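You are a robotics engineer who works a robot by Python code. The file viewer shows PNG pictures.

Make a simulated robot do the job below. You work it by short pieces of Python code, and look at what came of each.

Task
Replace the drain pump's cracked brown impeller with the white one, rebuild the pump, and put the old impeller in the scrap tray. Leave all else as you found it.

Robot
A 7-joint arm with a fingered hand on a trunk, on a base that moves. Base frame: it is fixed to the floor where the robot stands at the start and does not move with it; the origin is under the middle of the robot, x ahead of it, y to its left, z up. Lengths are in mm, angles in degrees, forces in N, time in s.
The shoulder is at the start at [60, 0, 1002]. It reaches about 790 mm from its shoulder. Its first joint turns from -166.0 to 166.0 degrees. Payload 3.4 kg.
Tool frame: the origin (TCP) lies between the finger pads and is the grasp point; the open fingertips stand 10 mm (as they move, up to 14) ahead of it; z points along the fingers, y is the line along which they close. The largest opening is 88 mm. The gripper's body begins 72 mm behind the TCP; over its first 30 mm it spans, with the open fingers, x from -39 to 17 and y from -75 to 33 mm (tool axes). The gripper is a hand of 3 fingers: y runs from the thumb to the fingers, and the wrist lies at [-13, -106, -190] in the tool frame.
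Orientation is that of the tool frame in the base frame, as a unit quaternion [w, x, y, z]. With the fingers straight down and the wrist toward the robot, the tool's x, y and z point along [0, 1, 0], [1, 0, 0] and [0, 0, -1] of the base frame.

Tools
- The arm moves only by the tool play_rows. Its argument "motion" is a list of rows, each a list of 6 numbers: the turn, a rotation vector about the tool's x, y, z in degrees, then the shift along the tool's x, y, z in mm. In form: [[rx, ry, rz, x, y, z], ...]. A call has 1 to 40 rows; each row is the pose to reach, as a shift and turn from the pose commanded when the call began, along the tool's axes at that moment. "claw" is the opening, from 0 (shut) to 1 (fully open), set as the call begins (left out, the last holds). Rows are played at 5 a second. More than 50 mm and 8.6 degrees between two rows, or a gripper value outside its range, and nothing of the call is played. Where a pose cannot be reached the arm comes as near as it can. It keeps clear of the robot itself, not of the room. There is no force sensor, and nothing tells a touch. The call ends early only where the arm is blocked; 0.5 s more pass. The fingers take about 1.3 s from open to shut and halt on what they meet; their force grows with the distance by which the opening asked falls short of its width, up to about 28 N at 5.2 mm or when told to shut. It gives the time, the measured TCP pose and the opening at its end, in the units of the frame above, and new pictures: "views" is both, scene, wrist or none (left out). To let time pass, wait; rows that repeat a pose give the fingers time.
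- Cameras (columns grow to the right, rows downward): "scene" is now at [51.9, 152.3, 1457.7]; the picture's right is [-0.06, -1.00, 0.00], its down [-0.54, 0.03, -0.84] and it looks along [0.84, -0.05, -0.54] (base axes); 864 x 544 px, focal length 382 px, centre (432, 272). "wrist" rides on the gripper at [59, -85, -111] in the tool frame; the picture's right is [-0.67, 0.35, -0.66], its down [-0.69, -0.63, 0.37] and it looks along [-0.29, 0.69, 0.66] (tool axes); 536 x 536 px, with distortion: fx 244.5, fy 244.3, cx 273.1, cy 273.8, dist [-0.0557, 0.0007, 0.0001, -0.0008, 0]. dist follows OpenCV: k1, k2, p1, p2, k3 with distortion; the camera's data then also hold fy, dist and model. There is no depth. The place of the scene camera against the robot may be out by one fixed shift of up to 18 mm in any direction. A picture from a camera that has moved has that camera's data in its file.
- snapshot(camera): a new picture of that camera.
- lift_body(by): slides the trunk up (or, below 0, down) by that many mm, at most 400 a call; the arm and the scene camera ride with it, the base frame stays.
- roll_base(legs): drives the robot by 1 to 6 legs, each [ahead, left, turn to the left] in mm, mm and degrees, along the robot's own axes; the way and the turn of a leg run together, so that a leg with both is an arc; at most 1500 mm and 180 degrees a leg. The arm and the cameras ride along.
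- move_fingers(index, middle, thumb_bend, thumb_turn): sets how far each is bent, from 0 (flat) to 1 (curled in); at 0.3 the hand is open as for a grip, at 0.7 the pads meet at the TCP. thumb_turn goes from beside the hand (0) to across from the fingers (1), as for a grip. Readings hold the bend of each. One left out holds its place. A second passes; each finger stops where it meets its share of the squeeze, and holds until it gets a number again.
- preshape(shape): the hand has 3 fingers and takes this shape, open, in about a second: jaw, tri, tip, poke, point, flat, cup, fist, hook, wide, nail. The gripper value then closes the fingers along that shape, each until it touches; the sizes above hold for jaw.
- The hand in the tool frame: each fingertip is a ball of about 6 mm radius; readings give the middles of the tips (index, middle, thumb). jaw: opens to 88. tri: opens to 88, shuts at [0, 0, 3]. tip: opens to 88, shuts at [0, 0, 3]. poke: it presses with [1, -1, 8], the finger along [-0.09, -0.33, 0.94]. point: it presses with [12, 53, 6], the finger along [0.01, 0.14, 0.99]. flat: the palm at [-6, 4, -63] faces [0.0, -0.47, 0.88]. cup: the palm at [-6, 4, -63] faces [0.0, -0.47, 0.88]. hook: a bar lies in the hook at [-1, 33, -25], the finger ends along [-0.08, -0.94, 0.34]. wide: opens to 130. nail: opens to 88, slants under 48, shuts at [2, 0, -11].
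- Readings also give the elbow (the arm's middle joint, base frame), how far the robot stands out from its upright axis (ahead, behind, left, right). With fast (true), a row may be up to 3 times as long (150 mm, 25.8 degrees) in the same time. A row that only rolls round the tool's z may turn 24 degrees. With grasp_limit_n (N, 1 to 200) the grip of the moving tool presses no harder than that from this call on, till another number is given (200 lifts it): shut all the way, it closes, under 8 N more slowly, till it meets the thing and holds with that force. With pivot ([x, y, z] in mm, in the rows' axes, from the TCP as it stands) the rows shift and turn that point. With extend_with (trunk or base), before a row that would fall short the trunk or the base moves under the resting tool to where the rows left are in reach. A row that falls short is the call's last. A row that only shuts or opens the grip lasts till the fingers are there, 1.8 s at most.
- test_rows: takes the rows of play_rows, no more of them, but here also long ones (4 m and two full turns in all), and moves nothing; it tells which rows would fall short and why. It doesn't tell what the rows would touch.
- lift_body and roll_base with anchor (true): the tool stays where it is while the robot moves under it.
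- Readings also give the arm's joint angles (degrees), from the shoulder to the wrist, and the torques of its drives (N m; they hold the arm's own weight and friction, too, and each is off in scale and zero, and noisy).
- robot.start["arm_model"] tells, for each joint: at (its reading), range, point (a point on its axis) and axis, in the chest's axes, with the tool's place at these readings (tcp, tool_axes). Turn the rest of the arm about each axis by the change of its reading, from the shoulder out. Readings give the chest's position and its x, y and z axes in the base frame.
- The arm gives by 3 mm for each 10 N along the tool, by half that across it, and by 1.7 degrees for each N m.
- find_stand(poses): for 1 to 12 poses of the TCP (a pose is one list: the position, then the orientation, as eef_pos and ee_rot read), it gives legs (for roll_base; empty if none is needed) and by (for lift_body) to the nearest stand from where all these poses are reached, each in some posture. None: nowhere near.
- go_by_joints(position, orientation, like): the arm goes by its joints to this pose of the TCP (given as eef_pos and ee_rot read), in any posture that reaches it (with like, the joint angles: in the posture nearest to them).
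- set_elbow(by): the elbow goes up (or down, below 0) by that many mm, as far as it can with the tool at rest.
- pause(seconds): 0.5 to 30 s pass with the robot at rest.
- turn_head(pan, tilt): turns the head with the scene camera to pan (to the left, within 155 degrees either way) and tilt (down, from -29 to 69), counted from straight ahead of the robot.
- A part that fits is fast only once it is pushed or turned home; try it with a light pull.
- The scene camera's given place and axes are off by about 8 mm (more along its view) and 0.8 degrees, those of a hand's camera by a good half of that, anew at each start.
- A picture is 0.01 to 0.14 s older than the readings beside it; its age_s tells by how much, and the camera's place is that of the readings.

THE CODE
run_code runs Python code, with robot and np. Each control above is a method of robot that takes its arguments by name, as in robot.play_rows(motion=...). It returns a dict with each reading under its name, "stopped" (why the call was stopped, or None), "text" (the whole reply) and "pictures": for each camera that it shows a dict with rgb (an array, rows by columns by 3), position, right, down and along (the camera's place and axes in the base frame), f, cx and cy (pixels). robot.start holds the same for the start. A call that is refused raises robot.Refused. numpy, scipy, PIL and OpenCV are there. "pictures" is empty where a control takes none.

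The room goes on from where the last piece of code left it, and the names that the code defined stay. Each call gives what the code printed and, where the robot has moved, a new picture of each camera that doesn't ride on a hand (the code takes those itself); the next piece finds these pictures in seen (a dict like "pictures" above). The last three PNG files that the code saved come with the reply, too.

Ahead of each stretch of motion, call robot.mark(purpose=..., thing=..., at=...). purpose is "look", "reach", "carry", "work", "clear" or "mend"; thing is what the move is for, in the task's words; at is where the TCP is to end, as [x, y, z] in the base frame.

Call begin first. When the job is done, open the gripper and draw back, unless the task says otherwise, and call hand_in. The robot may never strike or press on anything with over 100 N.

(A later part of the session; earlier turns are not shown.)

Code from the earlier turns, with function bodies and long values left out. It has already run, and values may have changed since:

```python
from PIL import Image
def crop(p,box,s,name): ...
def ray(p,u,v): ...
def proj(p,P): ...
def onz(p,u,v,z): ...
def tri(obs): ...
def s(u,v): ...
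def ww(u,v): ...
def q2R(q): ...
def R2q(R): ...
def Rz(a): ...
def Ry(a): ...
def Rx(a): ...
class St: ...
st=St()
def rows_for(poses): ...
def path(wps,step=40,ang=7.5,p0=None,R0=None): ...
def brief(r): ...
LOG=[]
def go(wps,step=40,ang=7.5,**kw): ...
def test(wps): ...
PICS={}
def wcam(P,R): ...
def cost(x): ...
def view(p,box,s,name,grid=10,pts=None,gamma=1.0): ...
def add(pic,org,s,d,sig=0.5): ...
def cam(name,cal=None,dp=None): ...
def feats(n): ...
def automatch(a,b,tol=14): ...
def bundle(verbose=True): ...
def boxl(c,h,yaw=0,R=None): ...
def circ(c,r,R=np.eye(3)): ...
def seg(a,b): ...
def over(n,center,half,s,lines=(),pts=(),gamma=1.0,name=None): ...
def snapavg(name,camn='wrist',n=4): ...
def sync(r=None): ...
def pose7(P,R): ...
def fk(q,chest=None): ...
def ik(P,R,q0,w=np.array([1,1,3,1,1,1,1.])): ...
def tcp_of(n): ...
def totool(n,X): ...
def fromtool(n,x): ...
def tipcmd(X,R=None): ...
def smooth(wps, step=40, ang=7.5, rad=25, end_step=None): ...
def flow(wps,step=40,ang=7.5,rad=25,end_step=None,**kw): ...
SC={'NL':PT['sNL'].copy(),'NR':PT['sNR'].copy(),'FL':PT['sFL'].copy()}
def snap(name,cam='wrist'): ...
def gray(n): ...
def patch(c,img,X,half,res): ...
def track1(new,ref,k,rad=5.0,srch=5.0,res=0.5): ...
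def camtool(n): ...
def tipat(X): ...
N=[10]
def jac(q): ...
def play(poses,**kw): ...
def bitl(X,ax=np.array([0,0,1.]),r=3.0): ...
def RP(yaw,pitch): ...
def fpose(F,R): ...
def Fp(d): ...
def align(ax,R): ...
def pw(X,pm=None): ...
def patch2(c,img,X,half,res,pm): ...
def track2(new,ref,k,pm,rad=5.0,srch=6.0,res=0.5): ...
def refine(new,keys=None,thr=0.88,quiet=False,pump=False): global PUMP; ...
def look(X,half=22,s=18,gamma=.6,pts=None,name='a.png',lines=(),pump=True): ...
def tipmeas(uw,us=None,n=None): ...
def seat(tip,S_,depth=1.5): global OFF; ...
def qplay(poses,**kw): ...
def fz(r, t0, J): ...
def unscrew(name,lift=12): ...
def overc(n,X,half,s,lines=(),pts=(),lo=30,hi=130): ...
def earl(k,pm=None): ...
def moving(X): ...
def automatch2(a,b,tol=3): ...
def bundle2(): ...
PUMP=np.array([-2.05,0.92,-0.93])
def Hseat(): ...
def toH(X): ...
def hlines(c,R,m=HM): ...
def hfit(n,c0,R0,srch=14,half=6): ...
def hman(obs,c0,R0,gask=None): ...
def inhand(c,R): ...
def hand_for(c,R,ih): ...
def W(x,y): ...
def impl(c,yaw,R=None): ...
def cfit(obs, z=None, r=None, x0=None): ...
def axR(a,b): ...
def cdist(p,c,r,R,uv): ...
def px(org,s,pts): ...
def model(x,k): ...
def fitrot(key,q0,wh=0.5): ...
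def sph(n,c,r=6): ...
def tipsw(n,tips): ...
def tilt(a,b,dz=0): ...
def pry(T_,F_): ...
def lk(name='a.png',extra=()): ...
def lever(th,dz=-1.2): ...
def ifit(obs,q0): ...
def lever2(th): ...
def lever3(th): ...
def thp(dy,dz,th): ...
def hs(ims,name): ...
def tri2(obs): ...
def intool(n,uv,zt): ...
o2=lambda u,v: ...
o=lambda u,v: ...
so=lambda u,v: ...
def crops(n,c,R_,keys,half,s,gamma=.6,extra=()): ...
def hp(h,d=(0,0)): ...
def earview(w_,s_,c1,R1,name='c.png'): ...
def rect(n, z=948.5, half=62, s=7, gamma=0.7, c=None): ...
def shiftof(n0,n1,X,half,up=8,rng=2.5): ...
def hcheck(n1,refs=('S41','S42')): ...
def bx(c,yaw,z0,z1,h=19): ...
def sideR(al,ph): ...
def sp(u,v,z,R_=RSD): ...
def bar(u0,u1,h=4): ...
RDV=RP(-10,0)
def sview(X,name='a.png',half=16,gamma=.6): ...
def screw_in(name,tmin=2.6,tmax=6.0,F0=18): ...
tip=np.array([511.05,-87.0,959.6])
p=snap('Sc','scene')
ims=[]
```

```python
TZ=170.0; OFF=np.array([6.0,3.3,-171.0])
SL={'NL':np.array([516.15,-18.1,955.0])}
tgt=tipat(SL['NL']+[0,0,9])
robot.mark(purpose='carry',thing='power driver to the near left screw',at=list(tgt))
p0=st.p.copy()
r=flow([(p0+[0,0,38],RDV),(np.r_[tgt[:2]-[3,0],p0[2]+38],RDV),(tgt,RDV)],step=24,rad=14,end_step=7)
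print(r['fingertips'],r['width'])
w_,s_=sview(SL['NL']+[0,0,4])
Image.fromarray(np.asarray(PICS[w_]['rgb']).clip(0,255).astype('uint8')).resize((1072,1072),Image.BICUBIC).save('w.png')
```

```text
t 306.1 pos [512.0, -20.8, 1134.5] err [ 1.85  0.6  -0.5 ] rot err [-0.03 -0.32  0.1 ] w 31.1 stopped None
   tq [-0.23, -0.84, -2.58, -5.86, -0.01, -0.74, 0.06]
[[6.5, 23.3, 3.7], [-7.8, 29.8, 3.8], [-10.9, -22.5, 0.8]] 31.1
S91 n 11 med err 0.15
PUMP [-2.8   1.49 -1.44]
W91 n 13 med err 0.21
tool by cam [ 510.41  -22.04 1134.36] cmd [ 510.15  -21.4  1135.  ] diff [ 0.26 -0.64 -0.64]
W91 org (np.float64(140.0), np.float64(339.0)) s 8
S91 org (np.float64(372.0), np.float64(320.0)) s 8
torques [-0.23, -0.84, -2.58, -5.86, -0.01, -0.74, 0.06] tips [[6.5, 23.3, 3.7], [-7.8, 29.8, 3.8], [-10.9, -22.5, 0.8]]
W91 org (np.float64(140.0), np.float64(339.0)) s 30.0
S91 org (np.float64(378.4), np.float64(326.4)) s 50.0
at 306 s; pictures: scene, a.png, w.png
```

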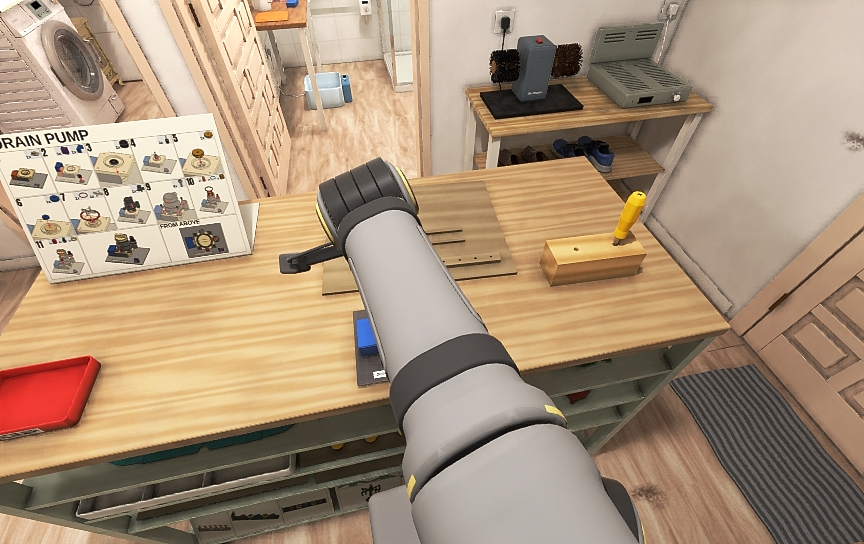

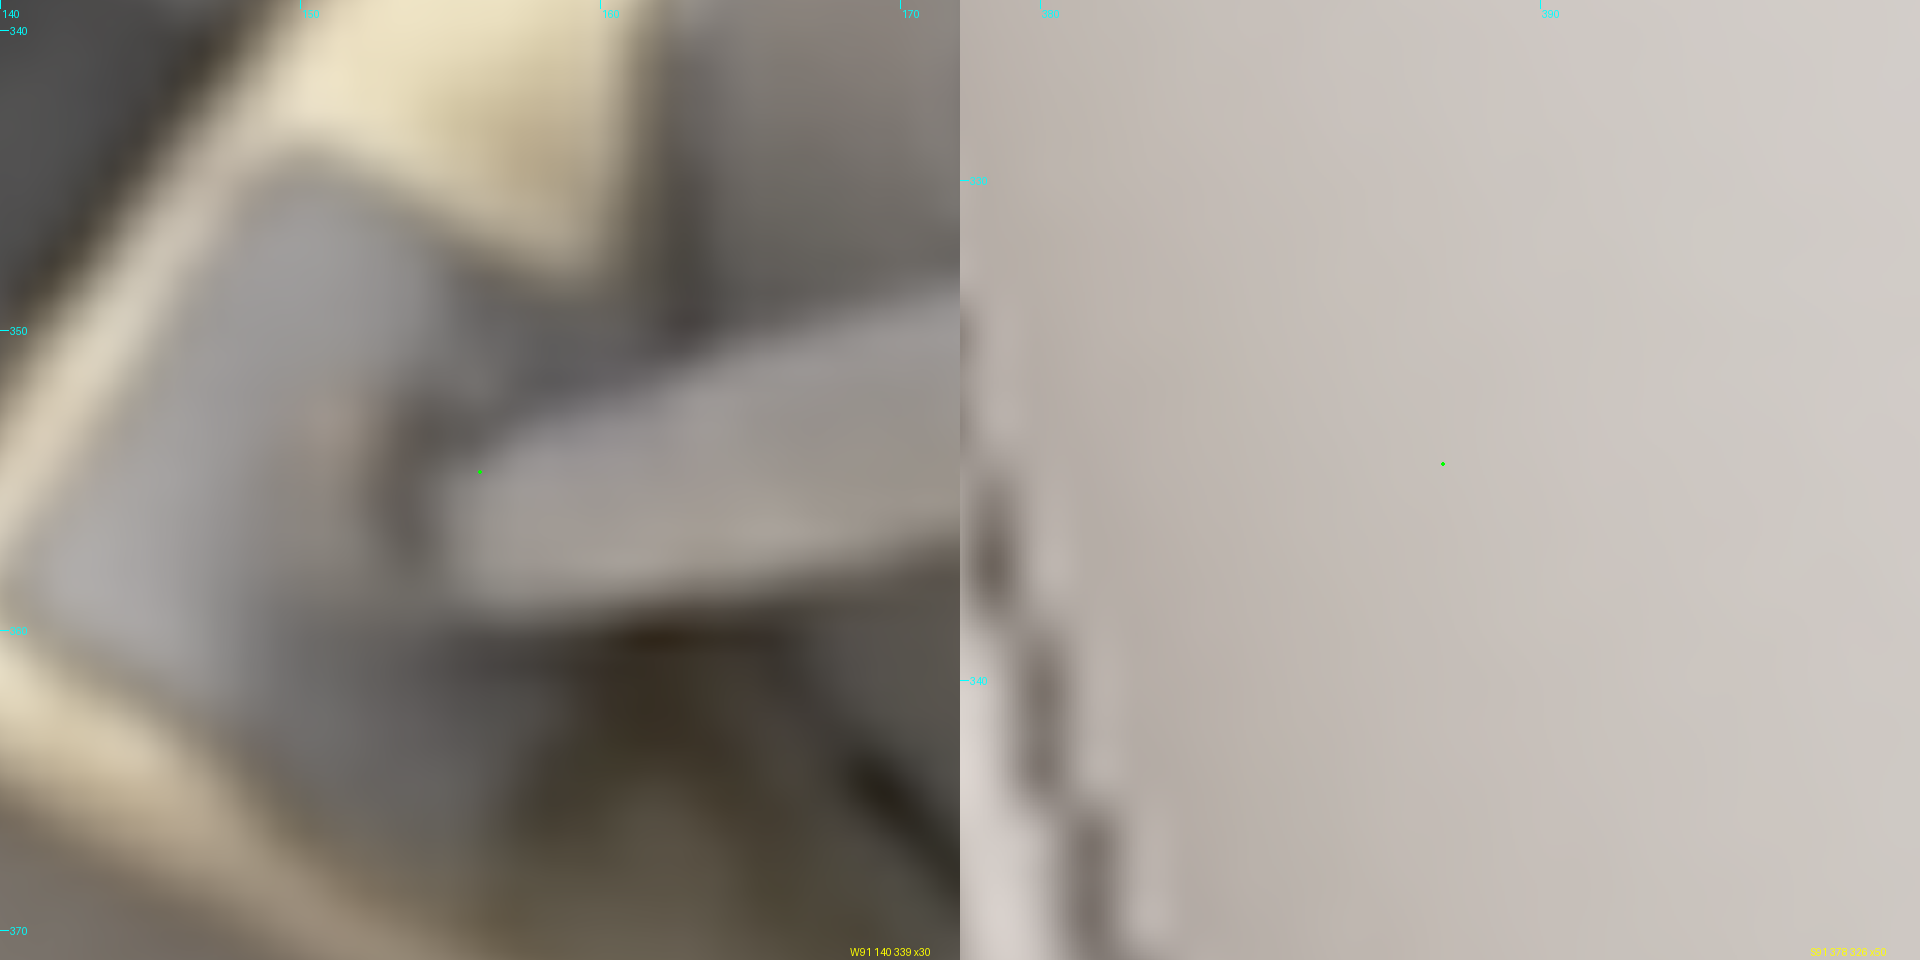

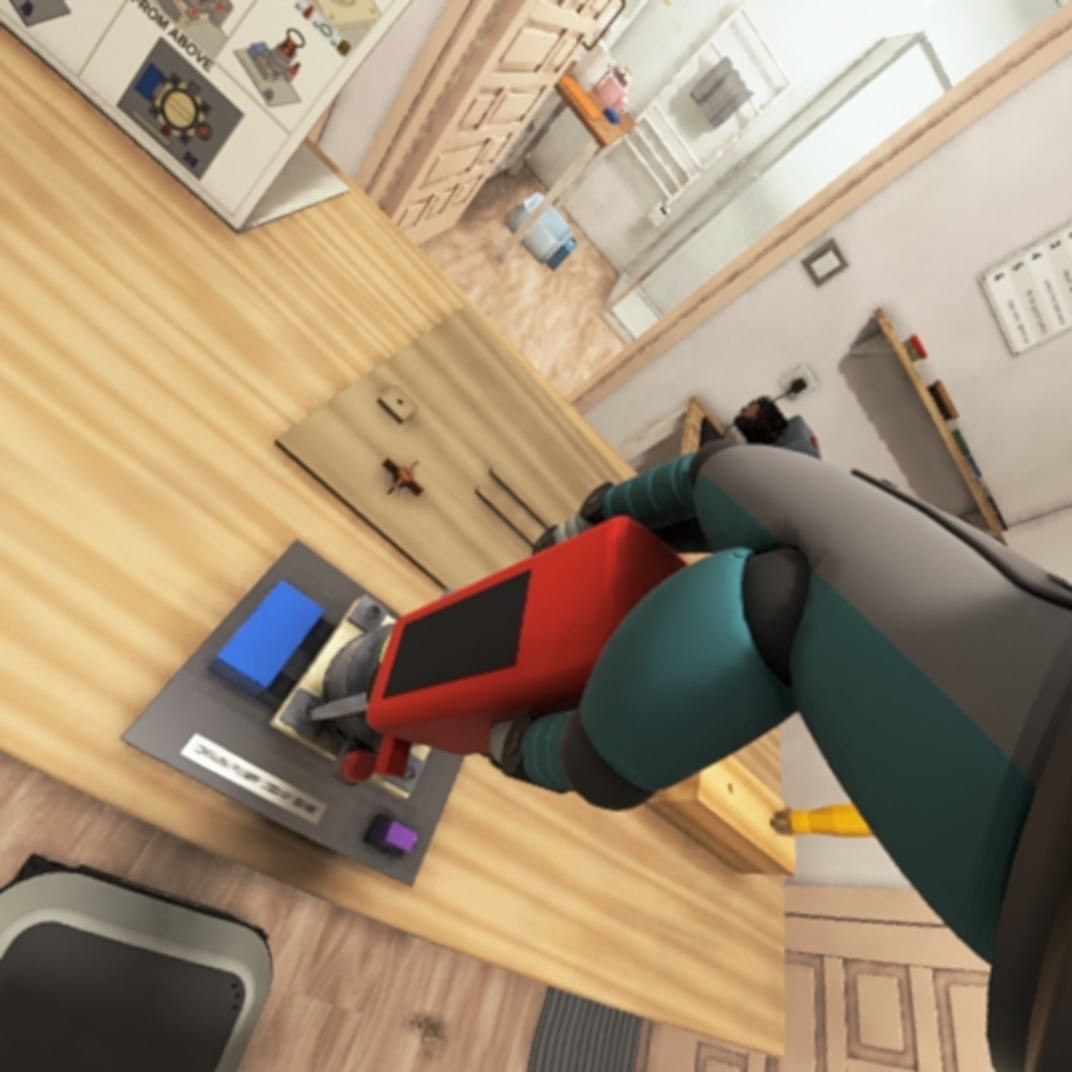

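```python
PUMP=np.array([-1.7,1.23,-0.93])
g=refine('W91',pump=True); print(PUMP, camtool('W91')[0]); PUMP=np.array([-1.7,1.23,-0.93]); refine('W91')
t89=np.array([504.8,-90.5,1138.7])+[6.27,3.48,-179.14]; print(proj(cam('W89'),t89), camtool('W89')[0])
a=view(cam('W89'),(140,339,180,371),24,None,gamma=.6,pts=proj(cam('W89'),[t89,pw(SC['NR'])+[0,0,3.5]]))
b=view(cam('W91'),(140,339,180,371),24,None,gamma=.6,pts=proj(cam('W91'),[SL['NL']]))
hs([np.array(a),np.array(b)],'a.png')
```

```text
W91 d [-0.06 -0.11 -0.56 -0.08 -0.03  0.01 -0.86  0.56 -0.64] {'hole': 0.1, 'kNL': 0.2, 'dhole': 0.2, 'bFL': 0.2, 'bFR': 0.5, 'bNL': 0.3, 'bNR': 0.4, 'lNL': 0.0, 'lFL': 0.1, 'lFR': 0.3, 'lNR': 0.1, 'pFL': 0.2, 'pNL': 0.5}
PUMP [-2.56  1.79 -1.57]
[-2.56  1.79 -1.57] [ 510.7   -21.7  1134.39]
W91 d [-0.01 -0.95 -0.88 -0.11 -0.03  0.12 -0.    0.   -0.  ] {'hole': 0.3, 'kNL': 0.5, 'dhole': 0.2, 'bFL': 0.3, 'bFR': 0.2, 'bNL': 0.5, 'bNR': 0.5, 'lNL': 0.4, 'lFL': 0.3, 'lFR': 1.0, 'lNR': 0.7, 'pFL': 1.0, 'pNL': 0.5}
[155.31 356.3 ] [ 506.47  -90.33 1137.  ]
at 306 s; pictures: a.png
```

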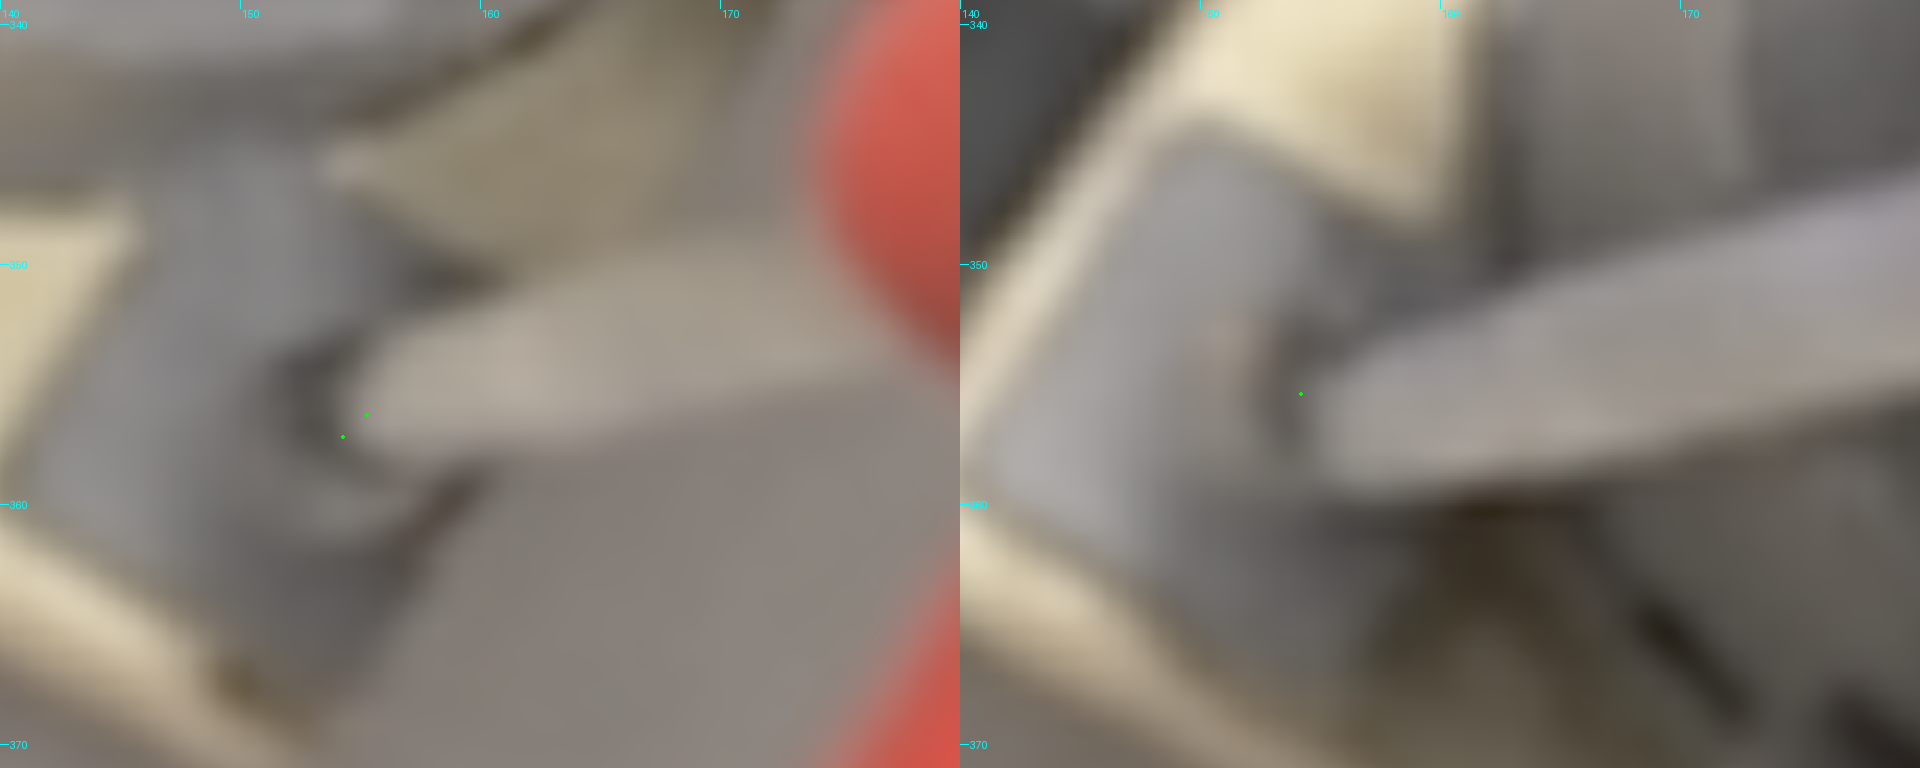

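```python
refine('W91',pump=True)
S_=onz(cam('W91'),154.2,355.4,955); print(S_, pw(SC['NL']))
tip=tipmeas((155.7,357.2)); print('OFF',tip-st.p, 'corr',S_-tip)
print('W90 tool',camtool('W90')[0], 'tip in W90', onz(cam('W90'),156.6,356.0,949.6), pw(SC['NR']))
print('W89 tip by wrist only', onz(cam('W89'),155.3,356.3,959.6))
a=view(cam('W90'),(140,339,180,371),24,None,gamma=.6,pts=proj(cam('W90'),[pw(SC['NR'])]))
b=view(cam('W91'),(190,372,230,404),24,None,gamma=.5,pts=proj(cam('W91'),[pw(SC['NR'])]))
hs([np.array(a),np.array(b)],'a.png')
```

```text
W91 d [-0.05 -0.11 -0.55 -0.07 -0.03  0.01 -0.85  0.57 -0.65] {'hole': 0.1, 'kNL': 0.2, 'dhole': 0.2, 'bFL': 0.2, 'bFR': 0.5, 'bNL': 0.3, 'bNR': 0.4, 'lNL': 0.0, 'lFL': 0.1, 'lFR': 0.3, 'lNR': 0.1, 'pFL': 0.2, 'pNL': 0.5}
PUMP [-2.55  1.8  -1.58]
[516.08 -17.28 955.  ] [515.82 -16.83 951.86]
tip [512.72 -17.44 964.7 ]
OFF [   2.57    3.96 -170.3 ] corr [ 3.35  0.16 -9.7 ]
W90 tool [ 506.8   -91.2  1119.64] tip in W90 [511.4 -87.6 949.6] [509.71 -86.53 951.53]
W89 tip by wrist only [511.06 -87.   959.6 ]
at 306 s; pictures: a.png
```

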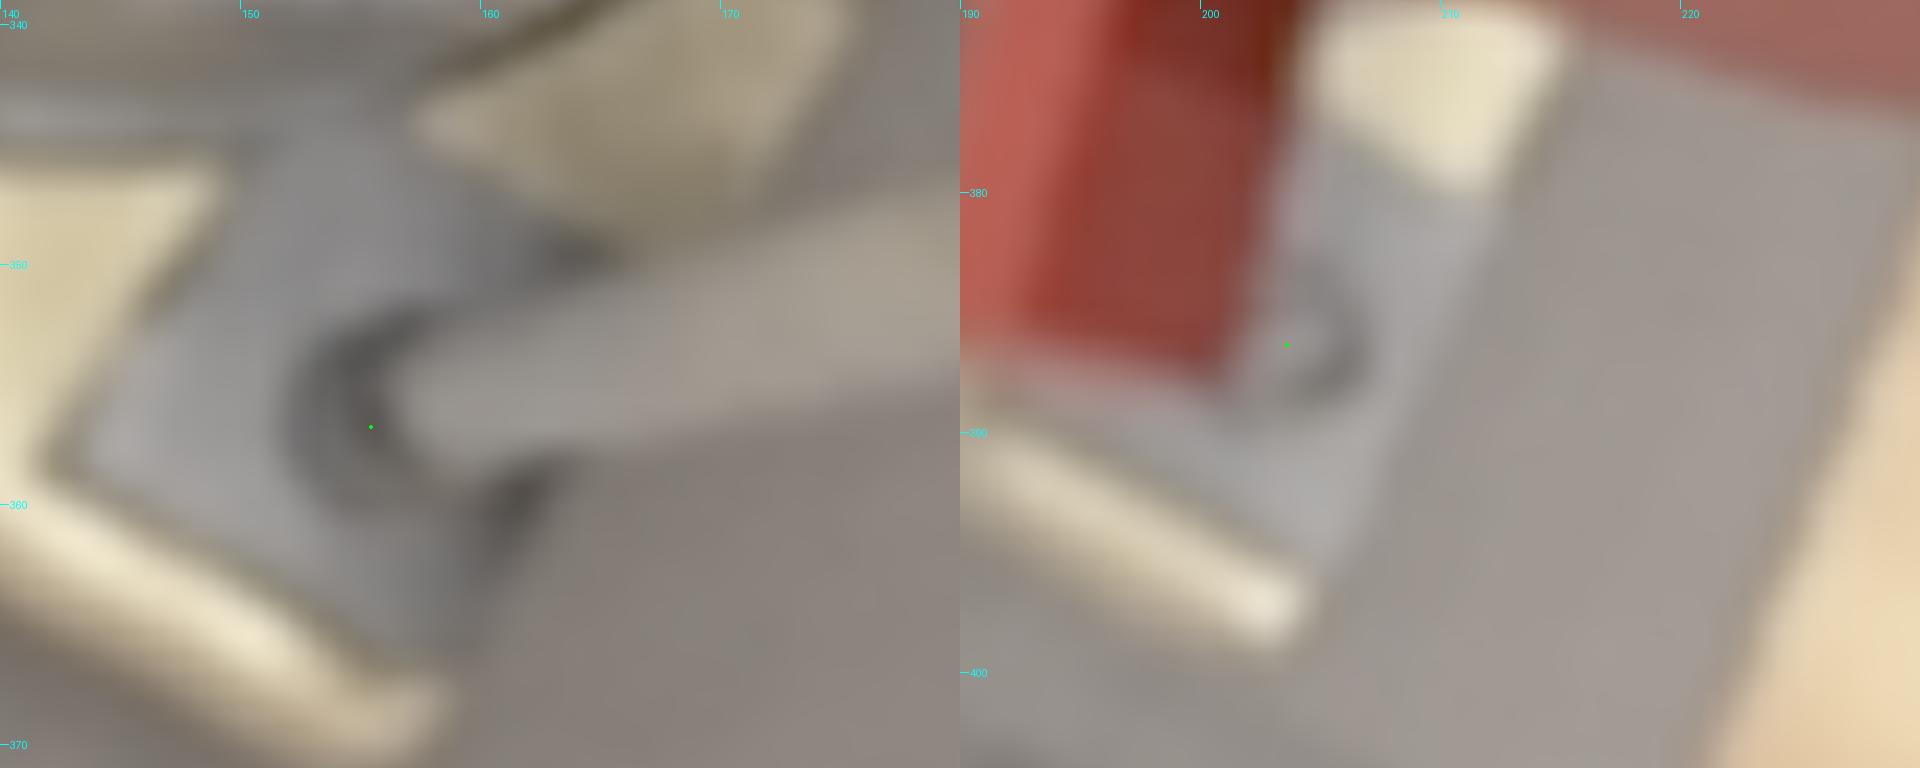

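```python
OFF=tip-st.p; SL['NL']=np.array([516.0,-17.1,955.0])
robot.mark(purpose='carry',thing='power driver bit into the near left screw',at=list(tipat(SL['NL']+[0,0,-1.5])))
r=play([(tipat(SL['NL']+[-1,0,7]),RDV),(tipat(SL['NL']+[0,0,4.5]),RDV),(tipat(SL['NL']+[0,0,3]),RDV)])
def wlook(X,half=(20,16),s=30,pts=None,gamma=.6,name='a.png',pump=True):
    N[0]+=1; w_='W%d'%N[0]; snapavg(w_); refine(w_,quiet=True,pump=pump)
    print('tool by cam',camtool(w_)[0],'cmd',st.p,'diff',camtool(w_)[0]-st.p)
    over(w_,X,half,s,[],pts=[X] if pts is None else pts,gamma=gamma,name=name); print('torques',st.last['joint torques'],'tips',st.last['fingertips']); return w_
w_=wlook(SL['NL'],pts=[SL['NL'],SL['NL']+[0,0,3]])
```

```text
t 307.1 pos [515.4, -20.3, 1127.4] err [ 1.97  0.76 -0.9 ] rot err [-0.03 -0.32  0.1 ] w 31.0 stopped None
   tq [-0.24, -0.42, -2.75, -5.64, -0.05, -0.76, 0.08]
W92 n 13 med err 0.27
PUMP [-2.67  1.57 -1.47]
tool by cam [ 514.39  -20.83 1126.67] cmd [ 513.43  -21.06 1128.3 ] diff [ 0.97  0.23 -1.63]
W92 org (np.float64(135.0), np.float64(342.0)) s 30
torques [-0.24, -0.42, -2.75, -5.64, -0.05, -0.76, 0.08] tips [[6.5, 23.3, 3.7], [-7.8, 29.8, 3.8], [-12.2, -20.6, 1.1]]
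at 307 s; pictures: scene, a.png
```

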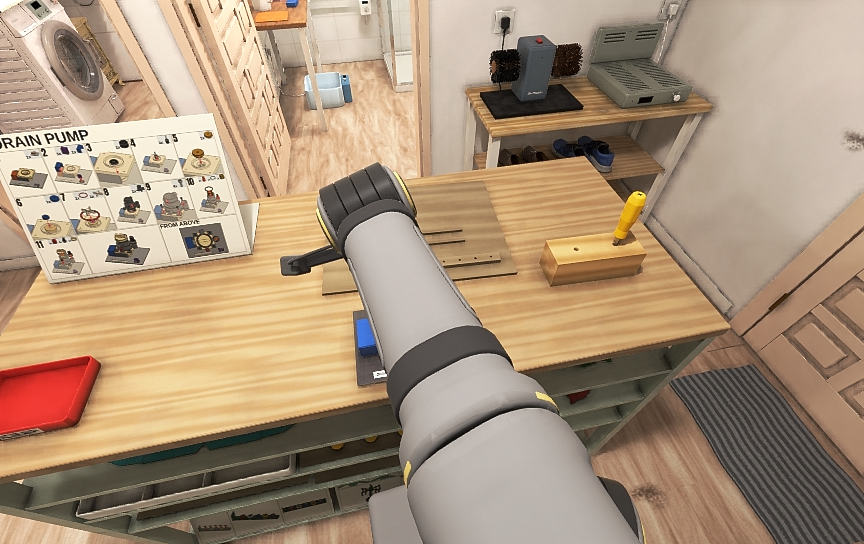

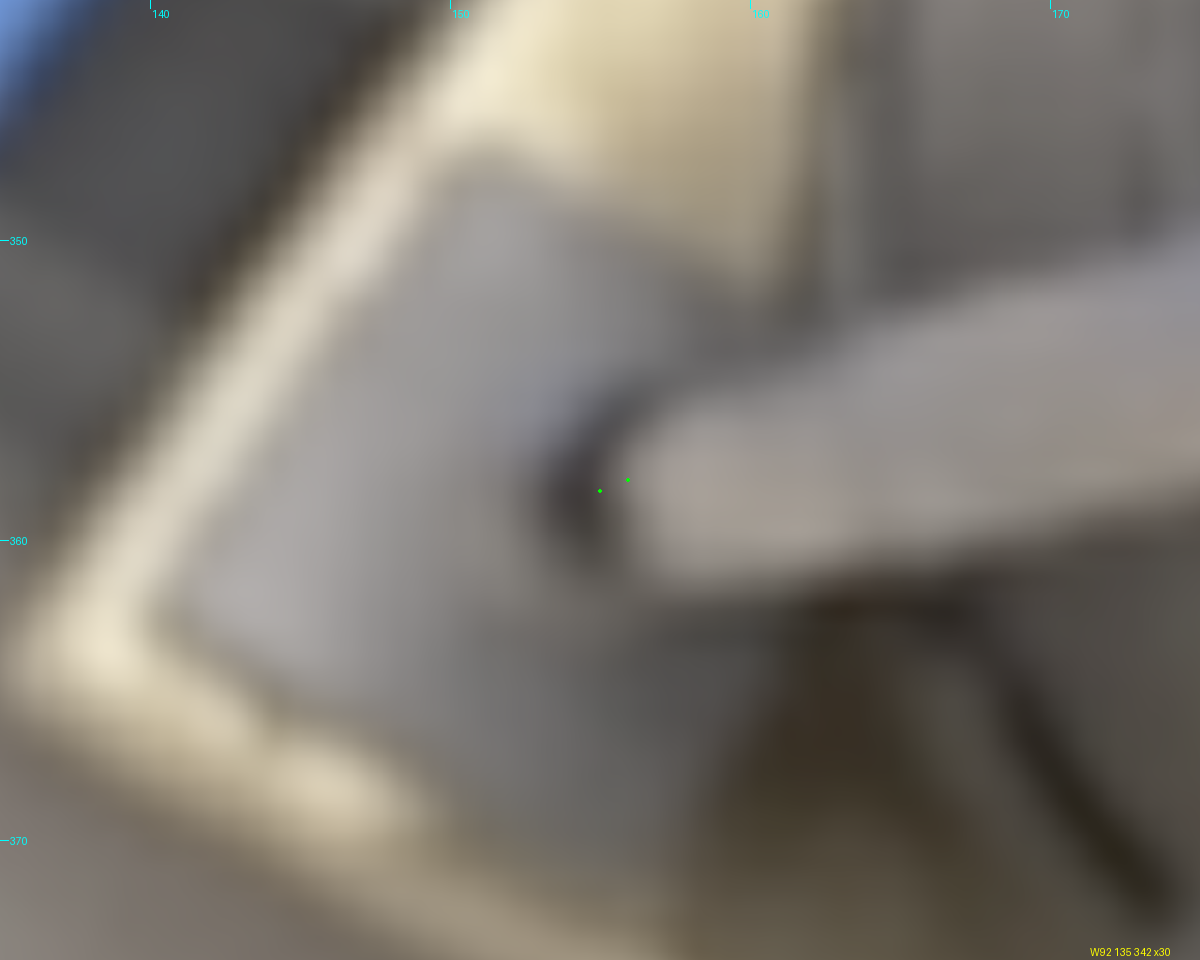

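```python
w_=wlook(SL['NL'],pts=[SL['NL'],SL['NL']+[0,0,3]],name=None)
ims=[np.array(view(cam(n),(140,250,340,400),3.3,None,grid=20,gamma=.7)) for n in ('W91','W92',w_)]
hs(ims,'b.png')
ims=[np.array(view(cam(n),(145,346,170,370),26,None,gamma=.7)) for n in ('W91','W92',w_)]
hs(ims,'a.png')
tip=tipmeas((156.3,358.7)); print(onz(cam(w_),154.9,358.6,955))
```

```text
W93 n 13 med err 0.27
PUMP [-2.66  1.58 -1.44]
tool by cam [ 514.39  -20.83 1126.65] cmd [ 513.43  -21.06 1128.3 ] diff [ 0.97  0.23 -1.64]
W93 org (np.float64(135.0), np.float64(342.0)) s 30
torques [-0.24, -0.42, -2.75, -5.64, -0.05, -0.76, 0.08] tips [[6.5, 23.3, 3.7], [-7.8, 29.8, 3.8], [-12.2, -20.6, 1.1]]
tip [515.67 -17.91 957.47]
[515.75 -17.14 955.  ]
at 307 s; pictures: b.png, a.png
```

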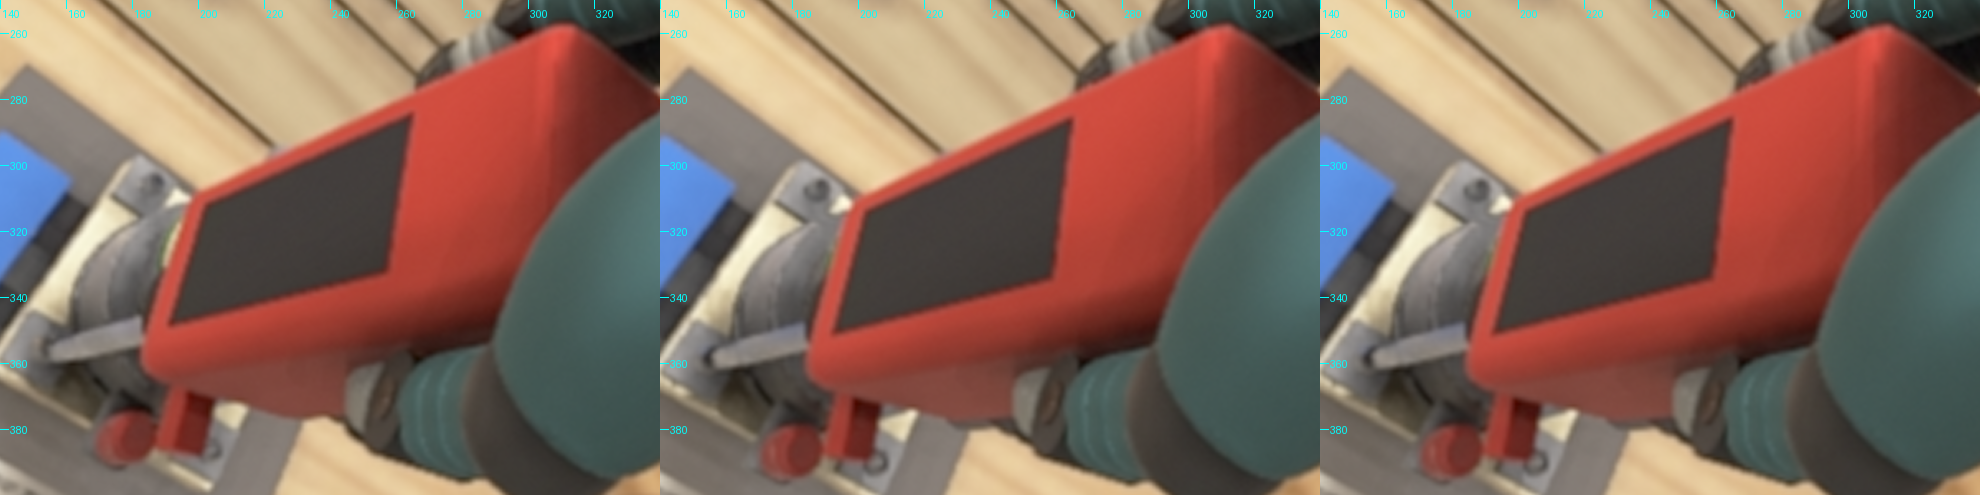

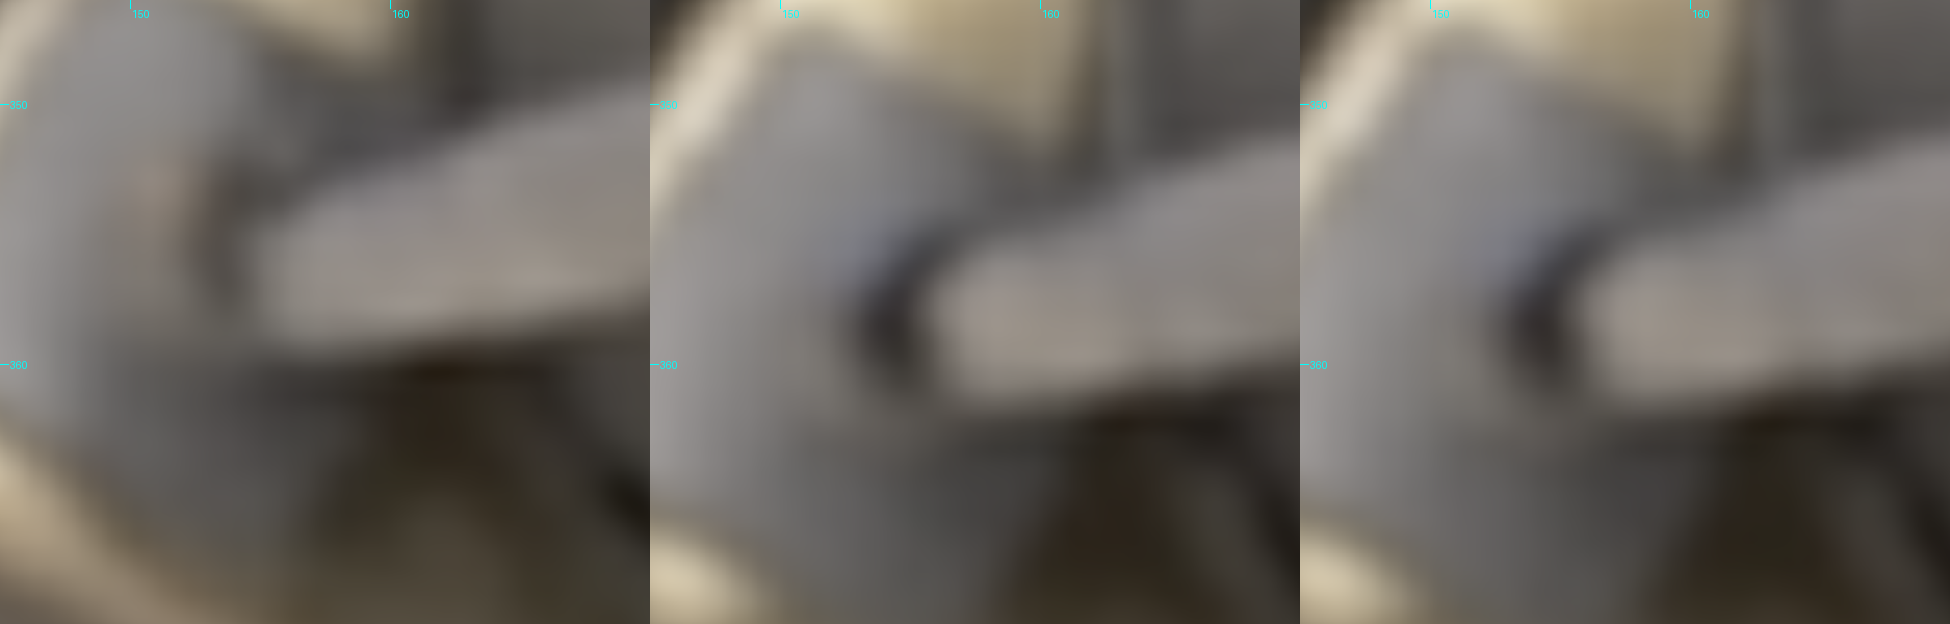

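```python
def screw_in2(name,T=3.3,F0=18):
    t0=np.array(st.last['joint torques']); J=jac(st.last['joint angles']); Z0=st.p.copy(); R=st.R; th0=st.last['fingertips'][2][0]
    robot.mark(purpose='work',thing=name+': drive home',at=list(Z0-[0,0,4]))
    z=-9.0; r=qplay([(Z0+[0,0,a],R) for a in (-3,-7,z)]); hist=[]; T0=r['clock']
    for i in range(10):
        F=fz(r,t0,J); hist.append(z+F/2.3)
        print(r['clock'],'cmd',round(z,1),'meas',r['eef_pos'],'F',round(F,1),'free z',round(hist[-1],1),'tq7',r['joint torques'][6],r['fingertips'],r['width'])
        if r['clock']-T0>T-0.4 or r['fingertips'][2][0]<min(th0,-13)-4: break
        z+=np.clip((F-F0)/2.3-0.8,-2.0,3)
        r=qplay([(Z0+[0,0,z],R)]*3)
    zf=hist[-1]; qplay([(Z0+[0,0,a],R) for a in (zf-3,zf-0.8)]); return Z0,zf
S_=np.array([515.8,-17.1,955.0]); SL['NL']=S_
r=seat(tip,S_)
w_=wlook(S_,pts=[S_,S_-[0,0,3.5]])
```

```text
corr [0.13 0.81] h 2.472974644895203
t 308.5 pos [516.5, -19.6, 1126.0] err [2.94 0.64 1.68] rot err [-0.03 -0.32  0.1 ] w 31.0 stopped None
   tq [0.49, 1.01, -1.5, -4.17, -0.07, -0.35, 0.1]
W94 n 13 med err 0.24
PUMP [-1.84  1.83 -1.56]
tool by cam [ 515.91  -20.21 1124.91] cmd [ 513.56  -20.24 1124.32] diff [2.35 0.04 0.59]
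W94 org (np.float64(135.0), np.float64(344.0)) s 30
torques [0.49, 1.01, -1.5, -4.17, -0.07, -0.35, 0.1] tips [[6.5, 23.3, 3.7], [-7.8, 29.8, 3.8], [-13.3, -21.7, 1.0]]
at 308 s; pictures: scene, a.png
```

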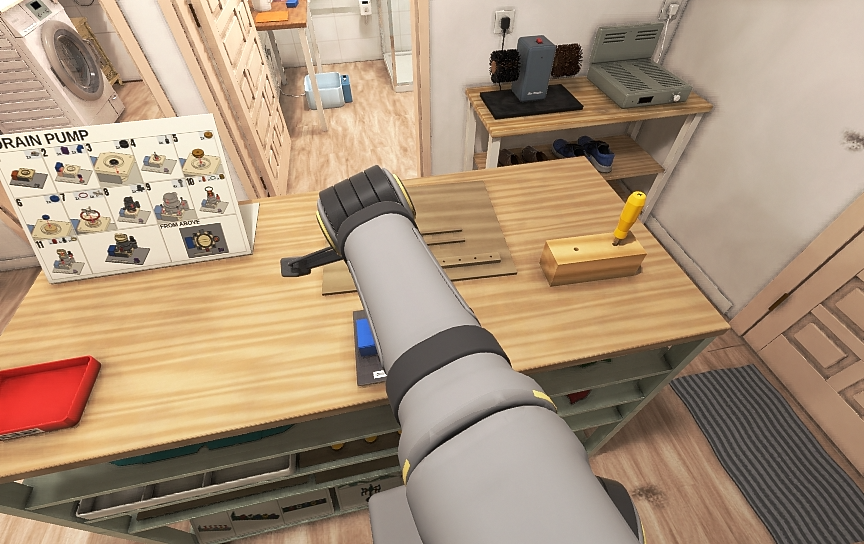

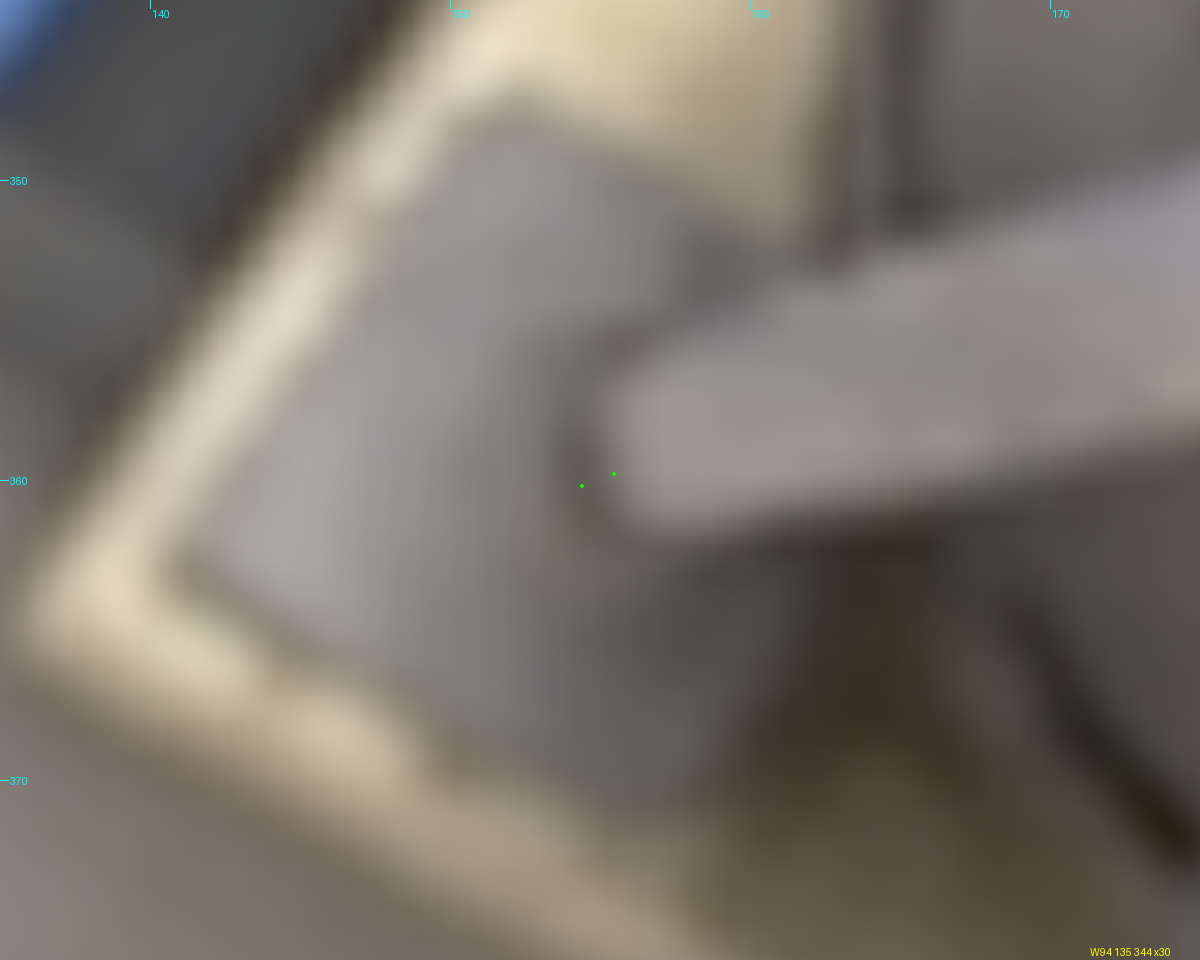

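```python
def screw_in2(name,t0,T=3.3,F0=18,z1=-7.0):
    t0=np.array(t0); J=jac(st.last['joint angles']); Z0=st.p.copy(); R=st.R; th0=st.last['fingertips'][2][0]
    robot.mark(purpose='work',thing=name+': drive home',at=list(Z0-[0,0,4]))
    z=z1; r=qplay([(Z0+[0,0,a*z],R) for a in (.35,.78,1)]); hist=[]; T0=r['clock']
    for i in range(10):
        F=fz(r,t0,J); hist.append(z+F/2.3)
        print(r['clock'],'cmd',round(z,1),'meas',r['eef_pos'],'F',round(F,1),'free z',round(hist[-1],1),'tq7',r['joint torques'][6],r['fingertips'],r['width'])
        if r['clock']-T0>T-0.4 or r['fingertips'][2][0]<min(th0,-13)-4 or (i>0 and F<6): break
        z+=np.clip((F-F0)/2.3-0.8,-2.0,3)
        r=qplay([(Z0+[0,0,z],R)]*3)
    zf=hist[-1]; qplay([(Z0+[0,0,a],R) for a in (zf-3,zf-0.8)]); return Z0,zf
Z0,zf=screw_in2('near left screw',[-0.24,-0.6,-2.7,-5.75,-0.03,-0.75,0.07])
w_=wlook(S_,pts=[S_,S_-[0,0,3.5]])
Image.fromarray(np.asarray(PICS[w_]['rgb']).clip(0,255).astype('uint8')).resize((1072,1072),Image.BICUBIC).save('w.png')
```

```text
309.6 cmd -7.0 meas [516.2, -20.3, 1123.7] F 15.2 free z -0.4 tq7 0.08 [[7.1, 21.3, 3.4], [-8.1, 28.9, 2.2], [-15.0, -21.2, -0.2]] 31.1
310.8 cmd -9.0 meas [515.8, -20.2, 1120.8] F 13.9 free z -3.0 tq7 0.08 [[7.1, 21.3, 3.4], [-8.1, 28.9, 2.2], [-14.5, -20.8, 0.2]] 31.1
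311.9 cmd -11.0 meas [514.4, -21.5, 1119.4] F 15.6 free z -4.2 tq7 0.22 [[7.1, 21.3, 3.4], [-8.1, 28.9, 2.2], [-14.5, -20.8, 0.2]] 31.5
313.3 cmd -12.8 meas [515.5, -19.5, 1117.0] F 15.8 free z -6.0 tq7 0.15 [[7.1, 21.3, 3.4], [-6.8, 30.1, 3.3], [-14.5, -20.6, -0.5]] 31.4
W95 n 13 med err 0.21
PUMP [-1.98  1.74 -1.5 ]
tool by cam [ 515.61  -20.59 1117.95] cmd [ 513.56  -20.24 1117.55] diff [ 2.05 -0.35  0.4 ]
W95 org (np.float64(137.0), np.float64(343.0)) s 30
torques [0.23, 1.03, -1.61, -4.07, 0.08, -0.1, 0.17] tips [[6.4, 22.7, 3.6], [-8.1, 28.8, 3.5], [-12.1, -21.2, 0.4]]
at 315 s; pictures: scene, a.png, w.png
```

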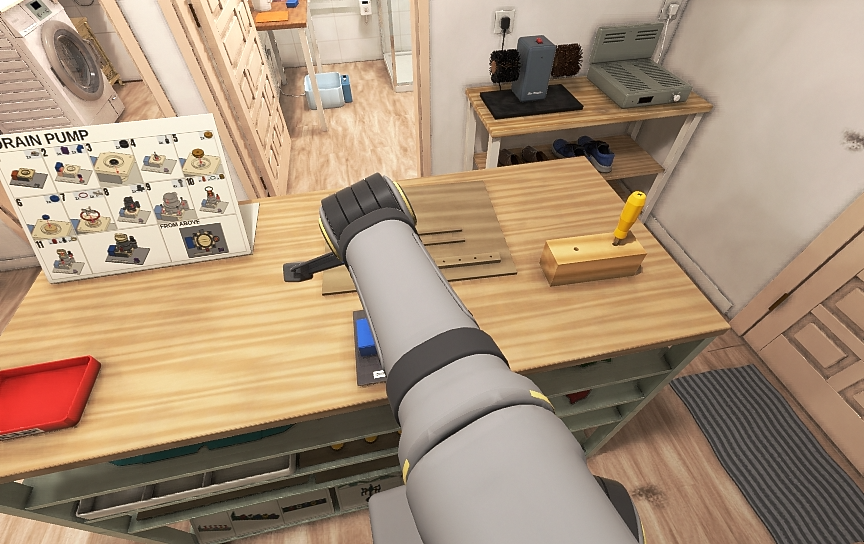

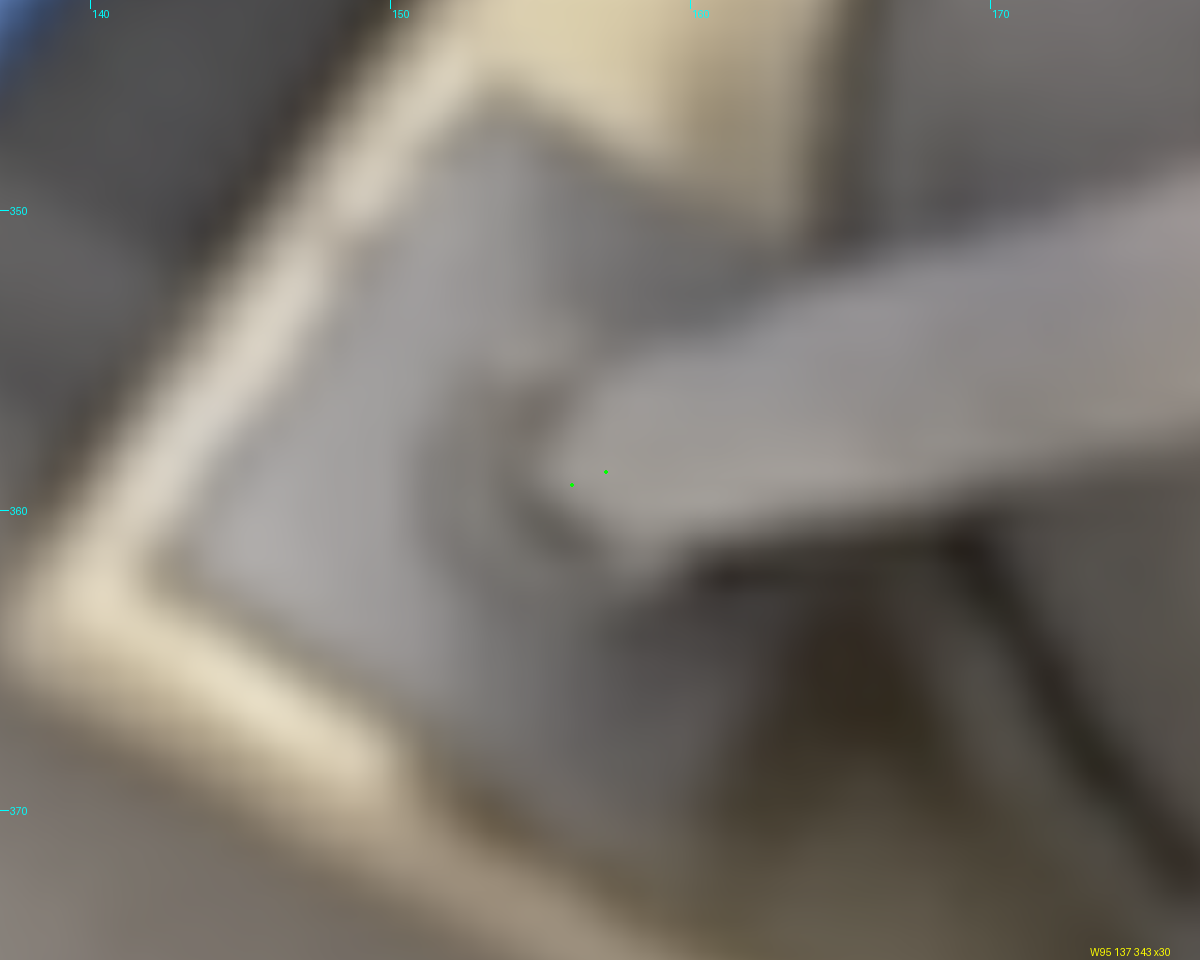

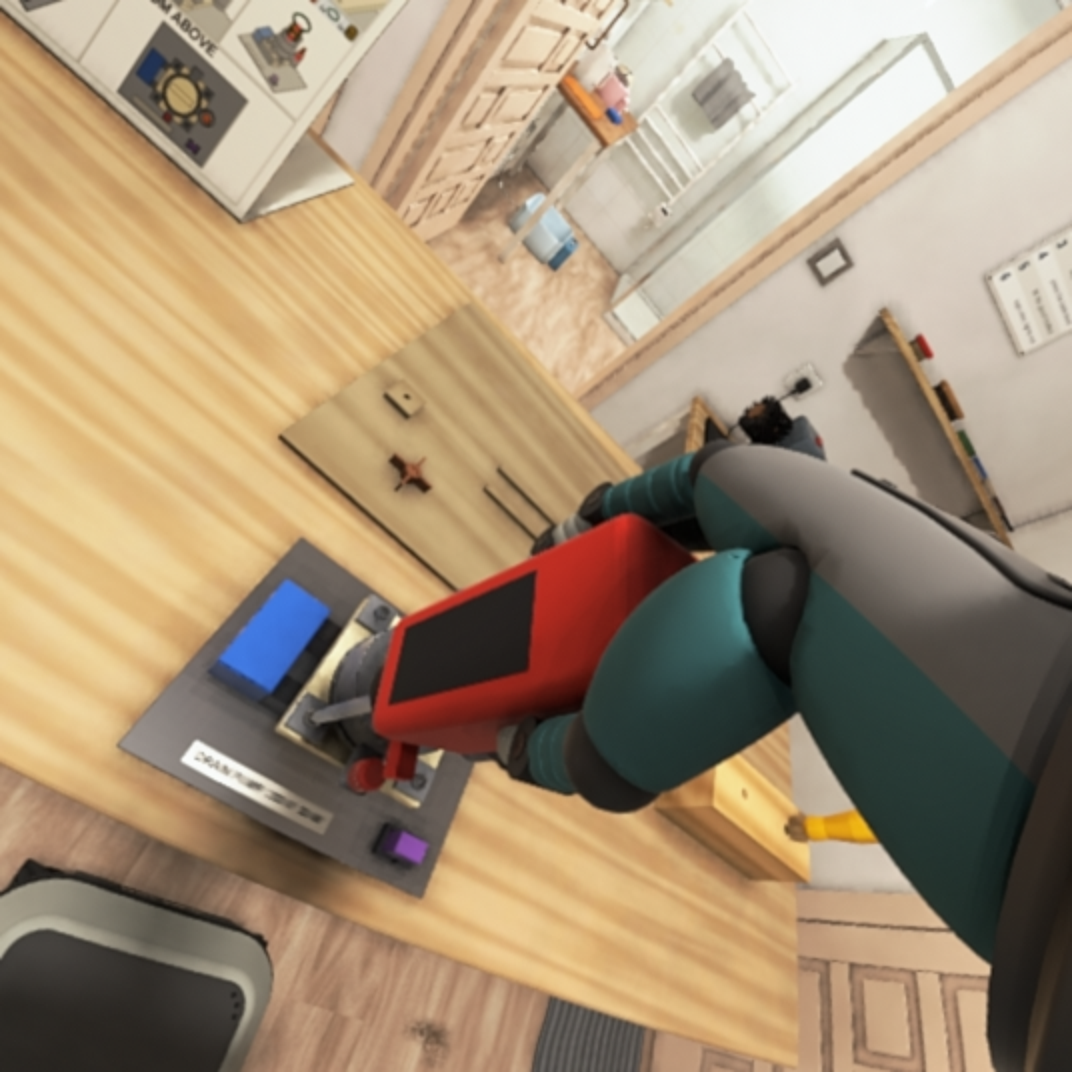

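```python
over('W95',pw(SC['FL'])+[0,0,3.8],(14,12),30,[],pts=[pw(SC['FL']),pw(SC['FL'])+[0,0,3.8]],gamma=.6,name='b.png')
print(pw(SC['FL']))
TZ=168.0; OFF=np.array([2.3,3.1,-168.8])
SL['FL']=np.r_[pw(SC['FL'])[:2],955.0]
tgt=tipat(SL['FL']+[0,0,7]); p0=st.p.copy()
robot.mark(purpose='carry',thing='power driver to the far left screw',at=list(tgt))
r=flow([(p0+[0,1,20],RDV),(tipat([551,-6,972]),RDV),(tgt+[0,1,8],RDV),(tgt,RDV)],step=22,rad=14,end_step=5)
w_=wlook(SL['FL'],pts=[SL['FL'],SL['FL']+[0,0,7]])
```

```text
W95 org (np.float64(177.0), np.float64(294.0)) s 30
[585.93 -23.   951.13]
t 316.7 pos [586.3, -25.9, 1130.6] err [ 2.67  0.2  -0.2 ] rot err [-0.1  -0.24 -0.07] w 29.8 stopped None
   tq [-0.64, -1.96, -1.73, -5.86, -0.06, -0.72, 0.07]
W96 n 10 med err 0.18
PUMP [-2.49  2.2  -1.62]
tool by cam [ 586.1   -25.54 1130.37] cmd [ 583.63  -26.1  1130.8 ] diff [ 2.48  0.57 -0.43]
W96 org (np.float64(135.0), np.float64(345.0)) s 30
torques [-0.64, -1.96, -1.73, -5.86, -0.06, -0.72, 0.07] tips [[7.6, 21.0, 3.1], [-6.7, 30.1, 4.0], [-18.4, -19.5, -0.5]]
at 317 s; pictures: scene, b.png, a.png
```

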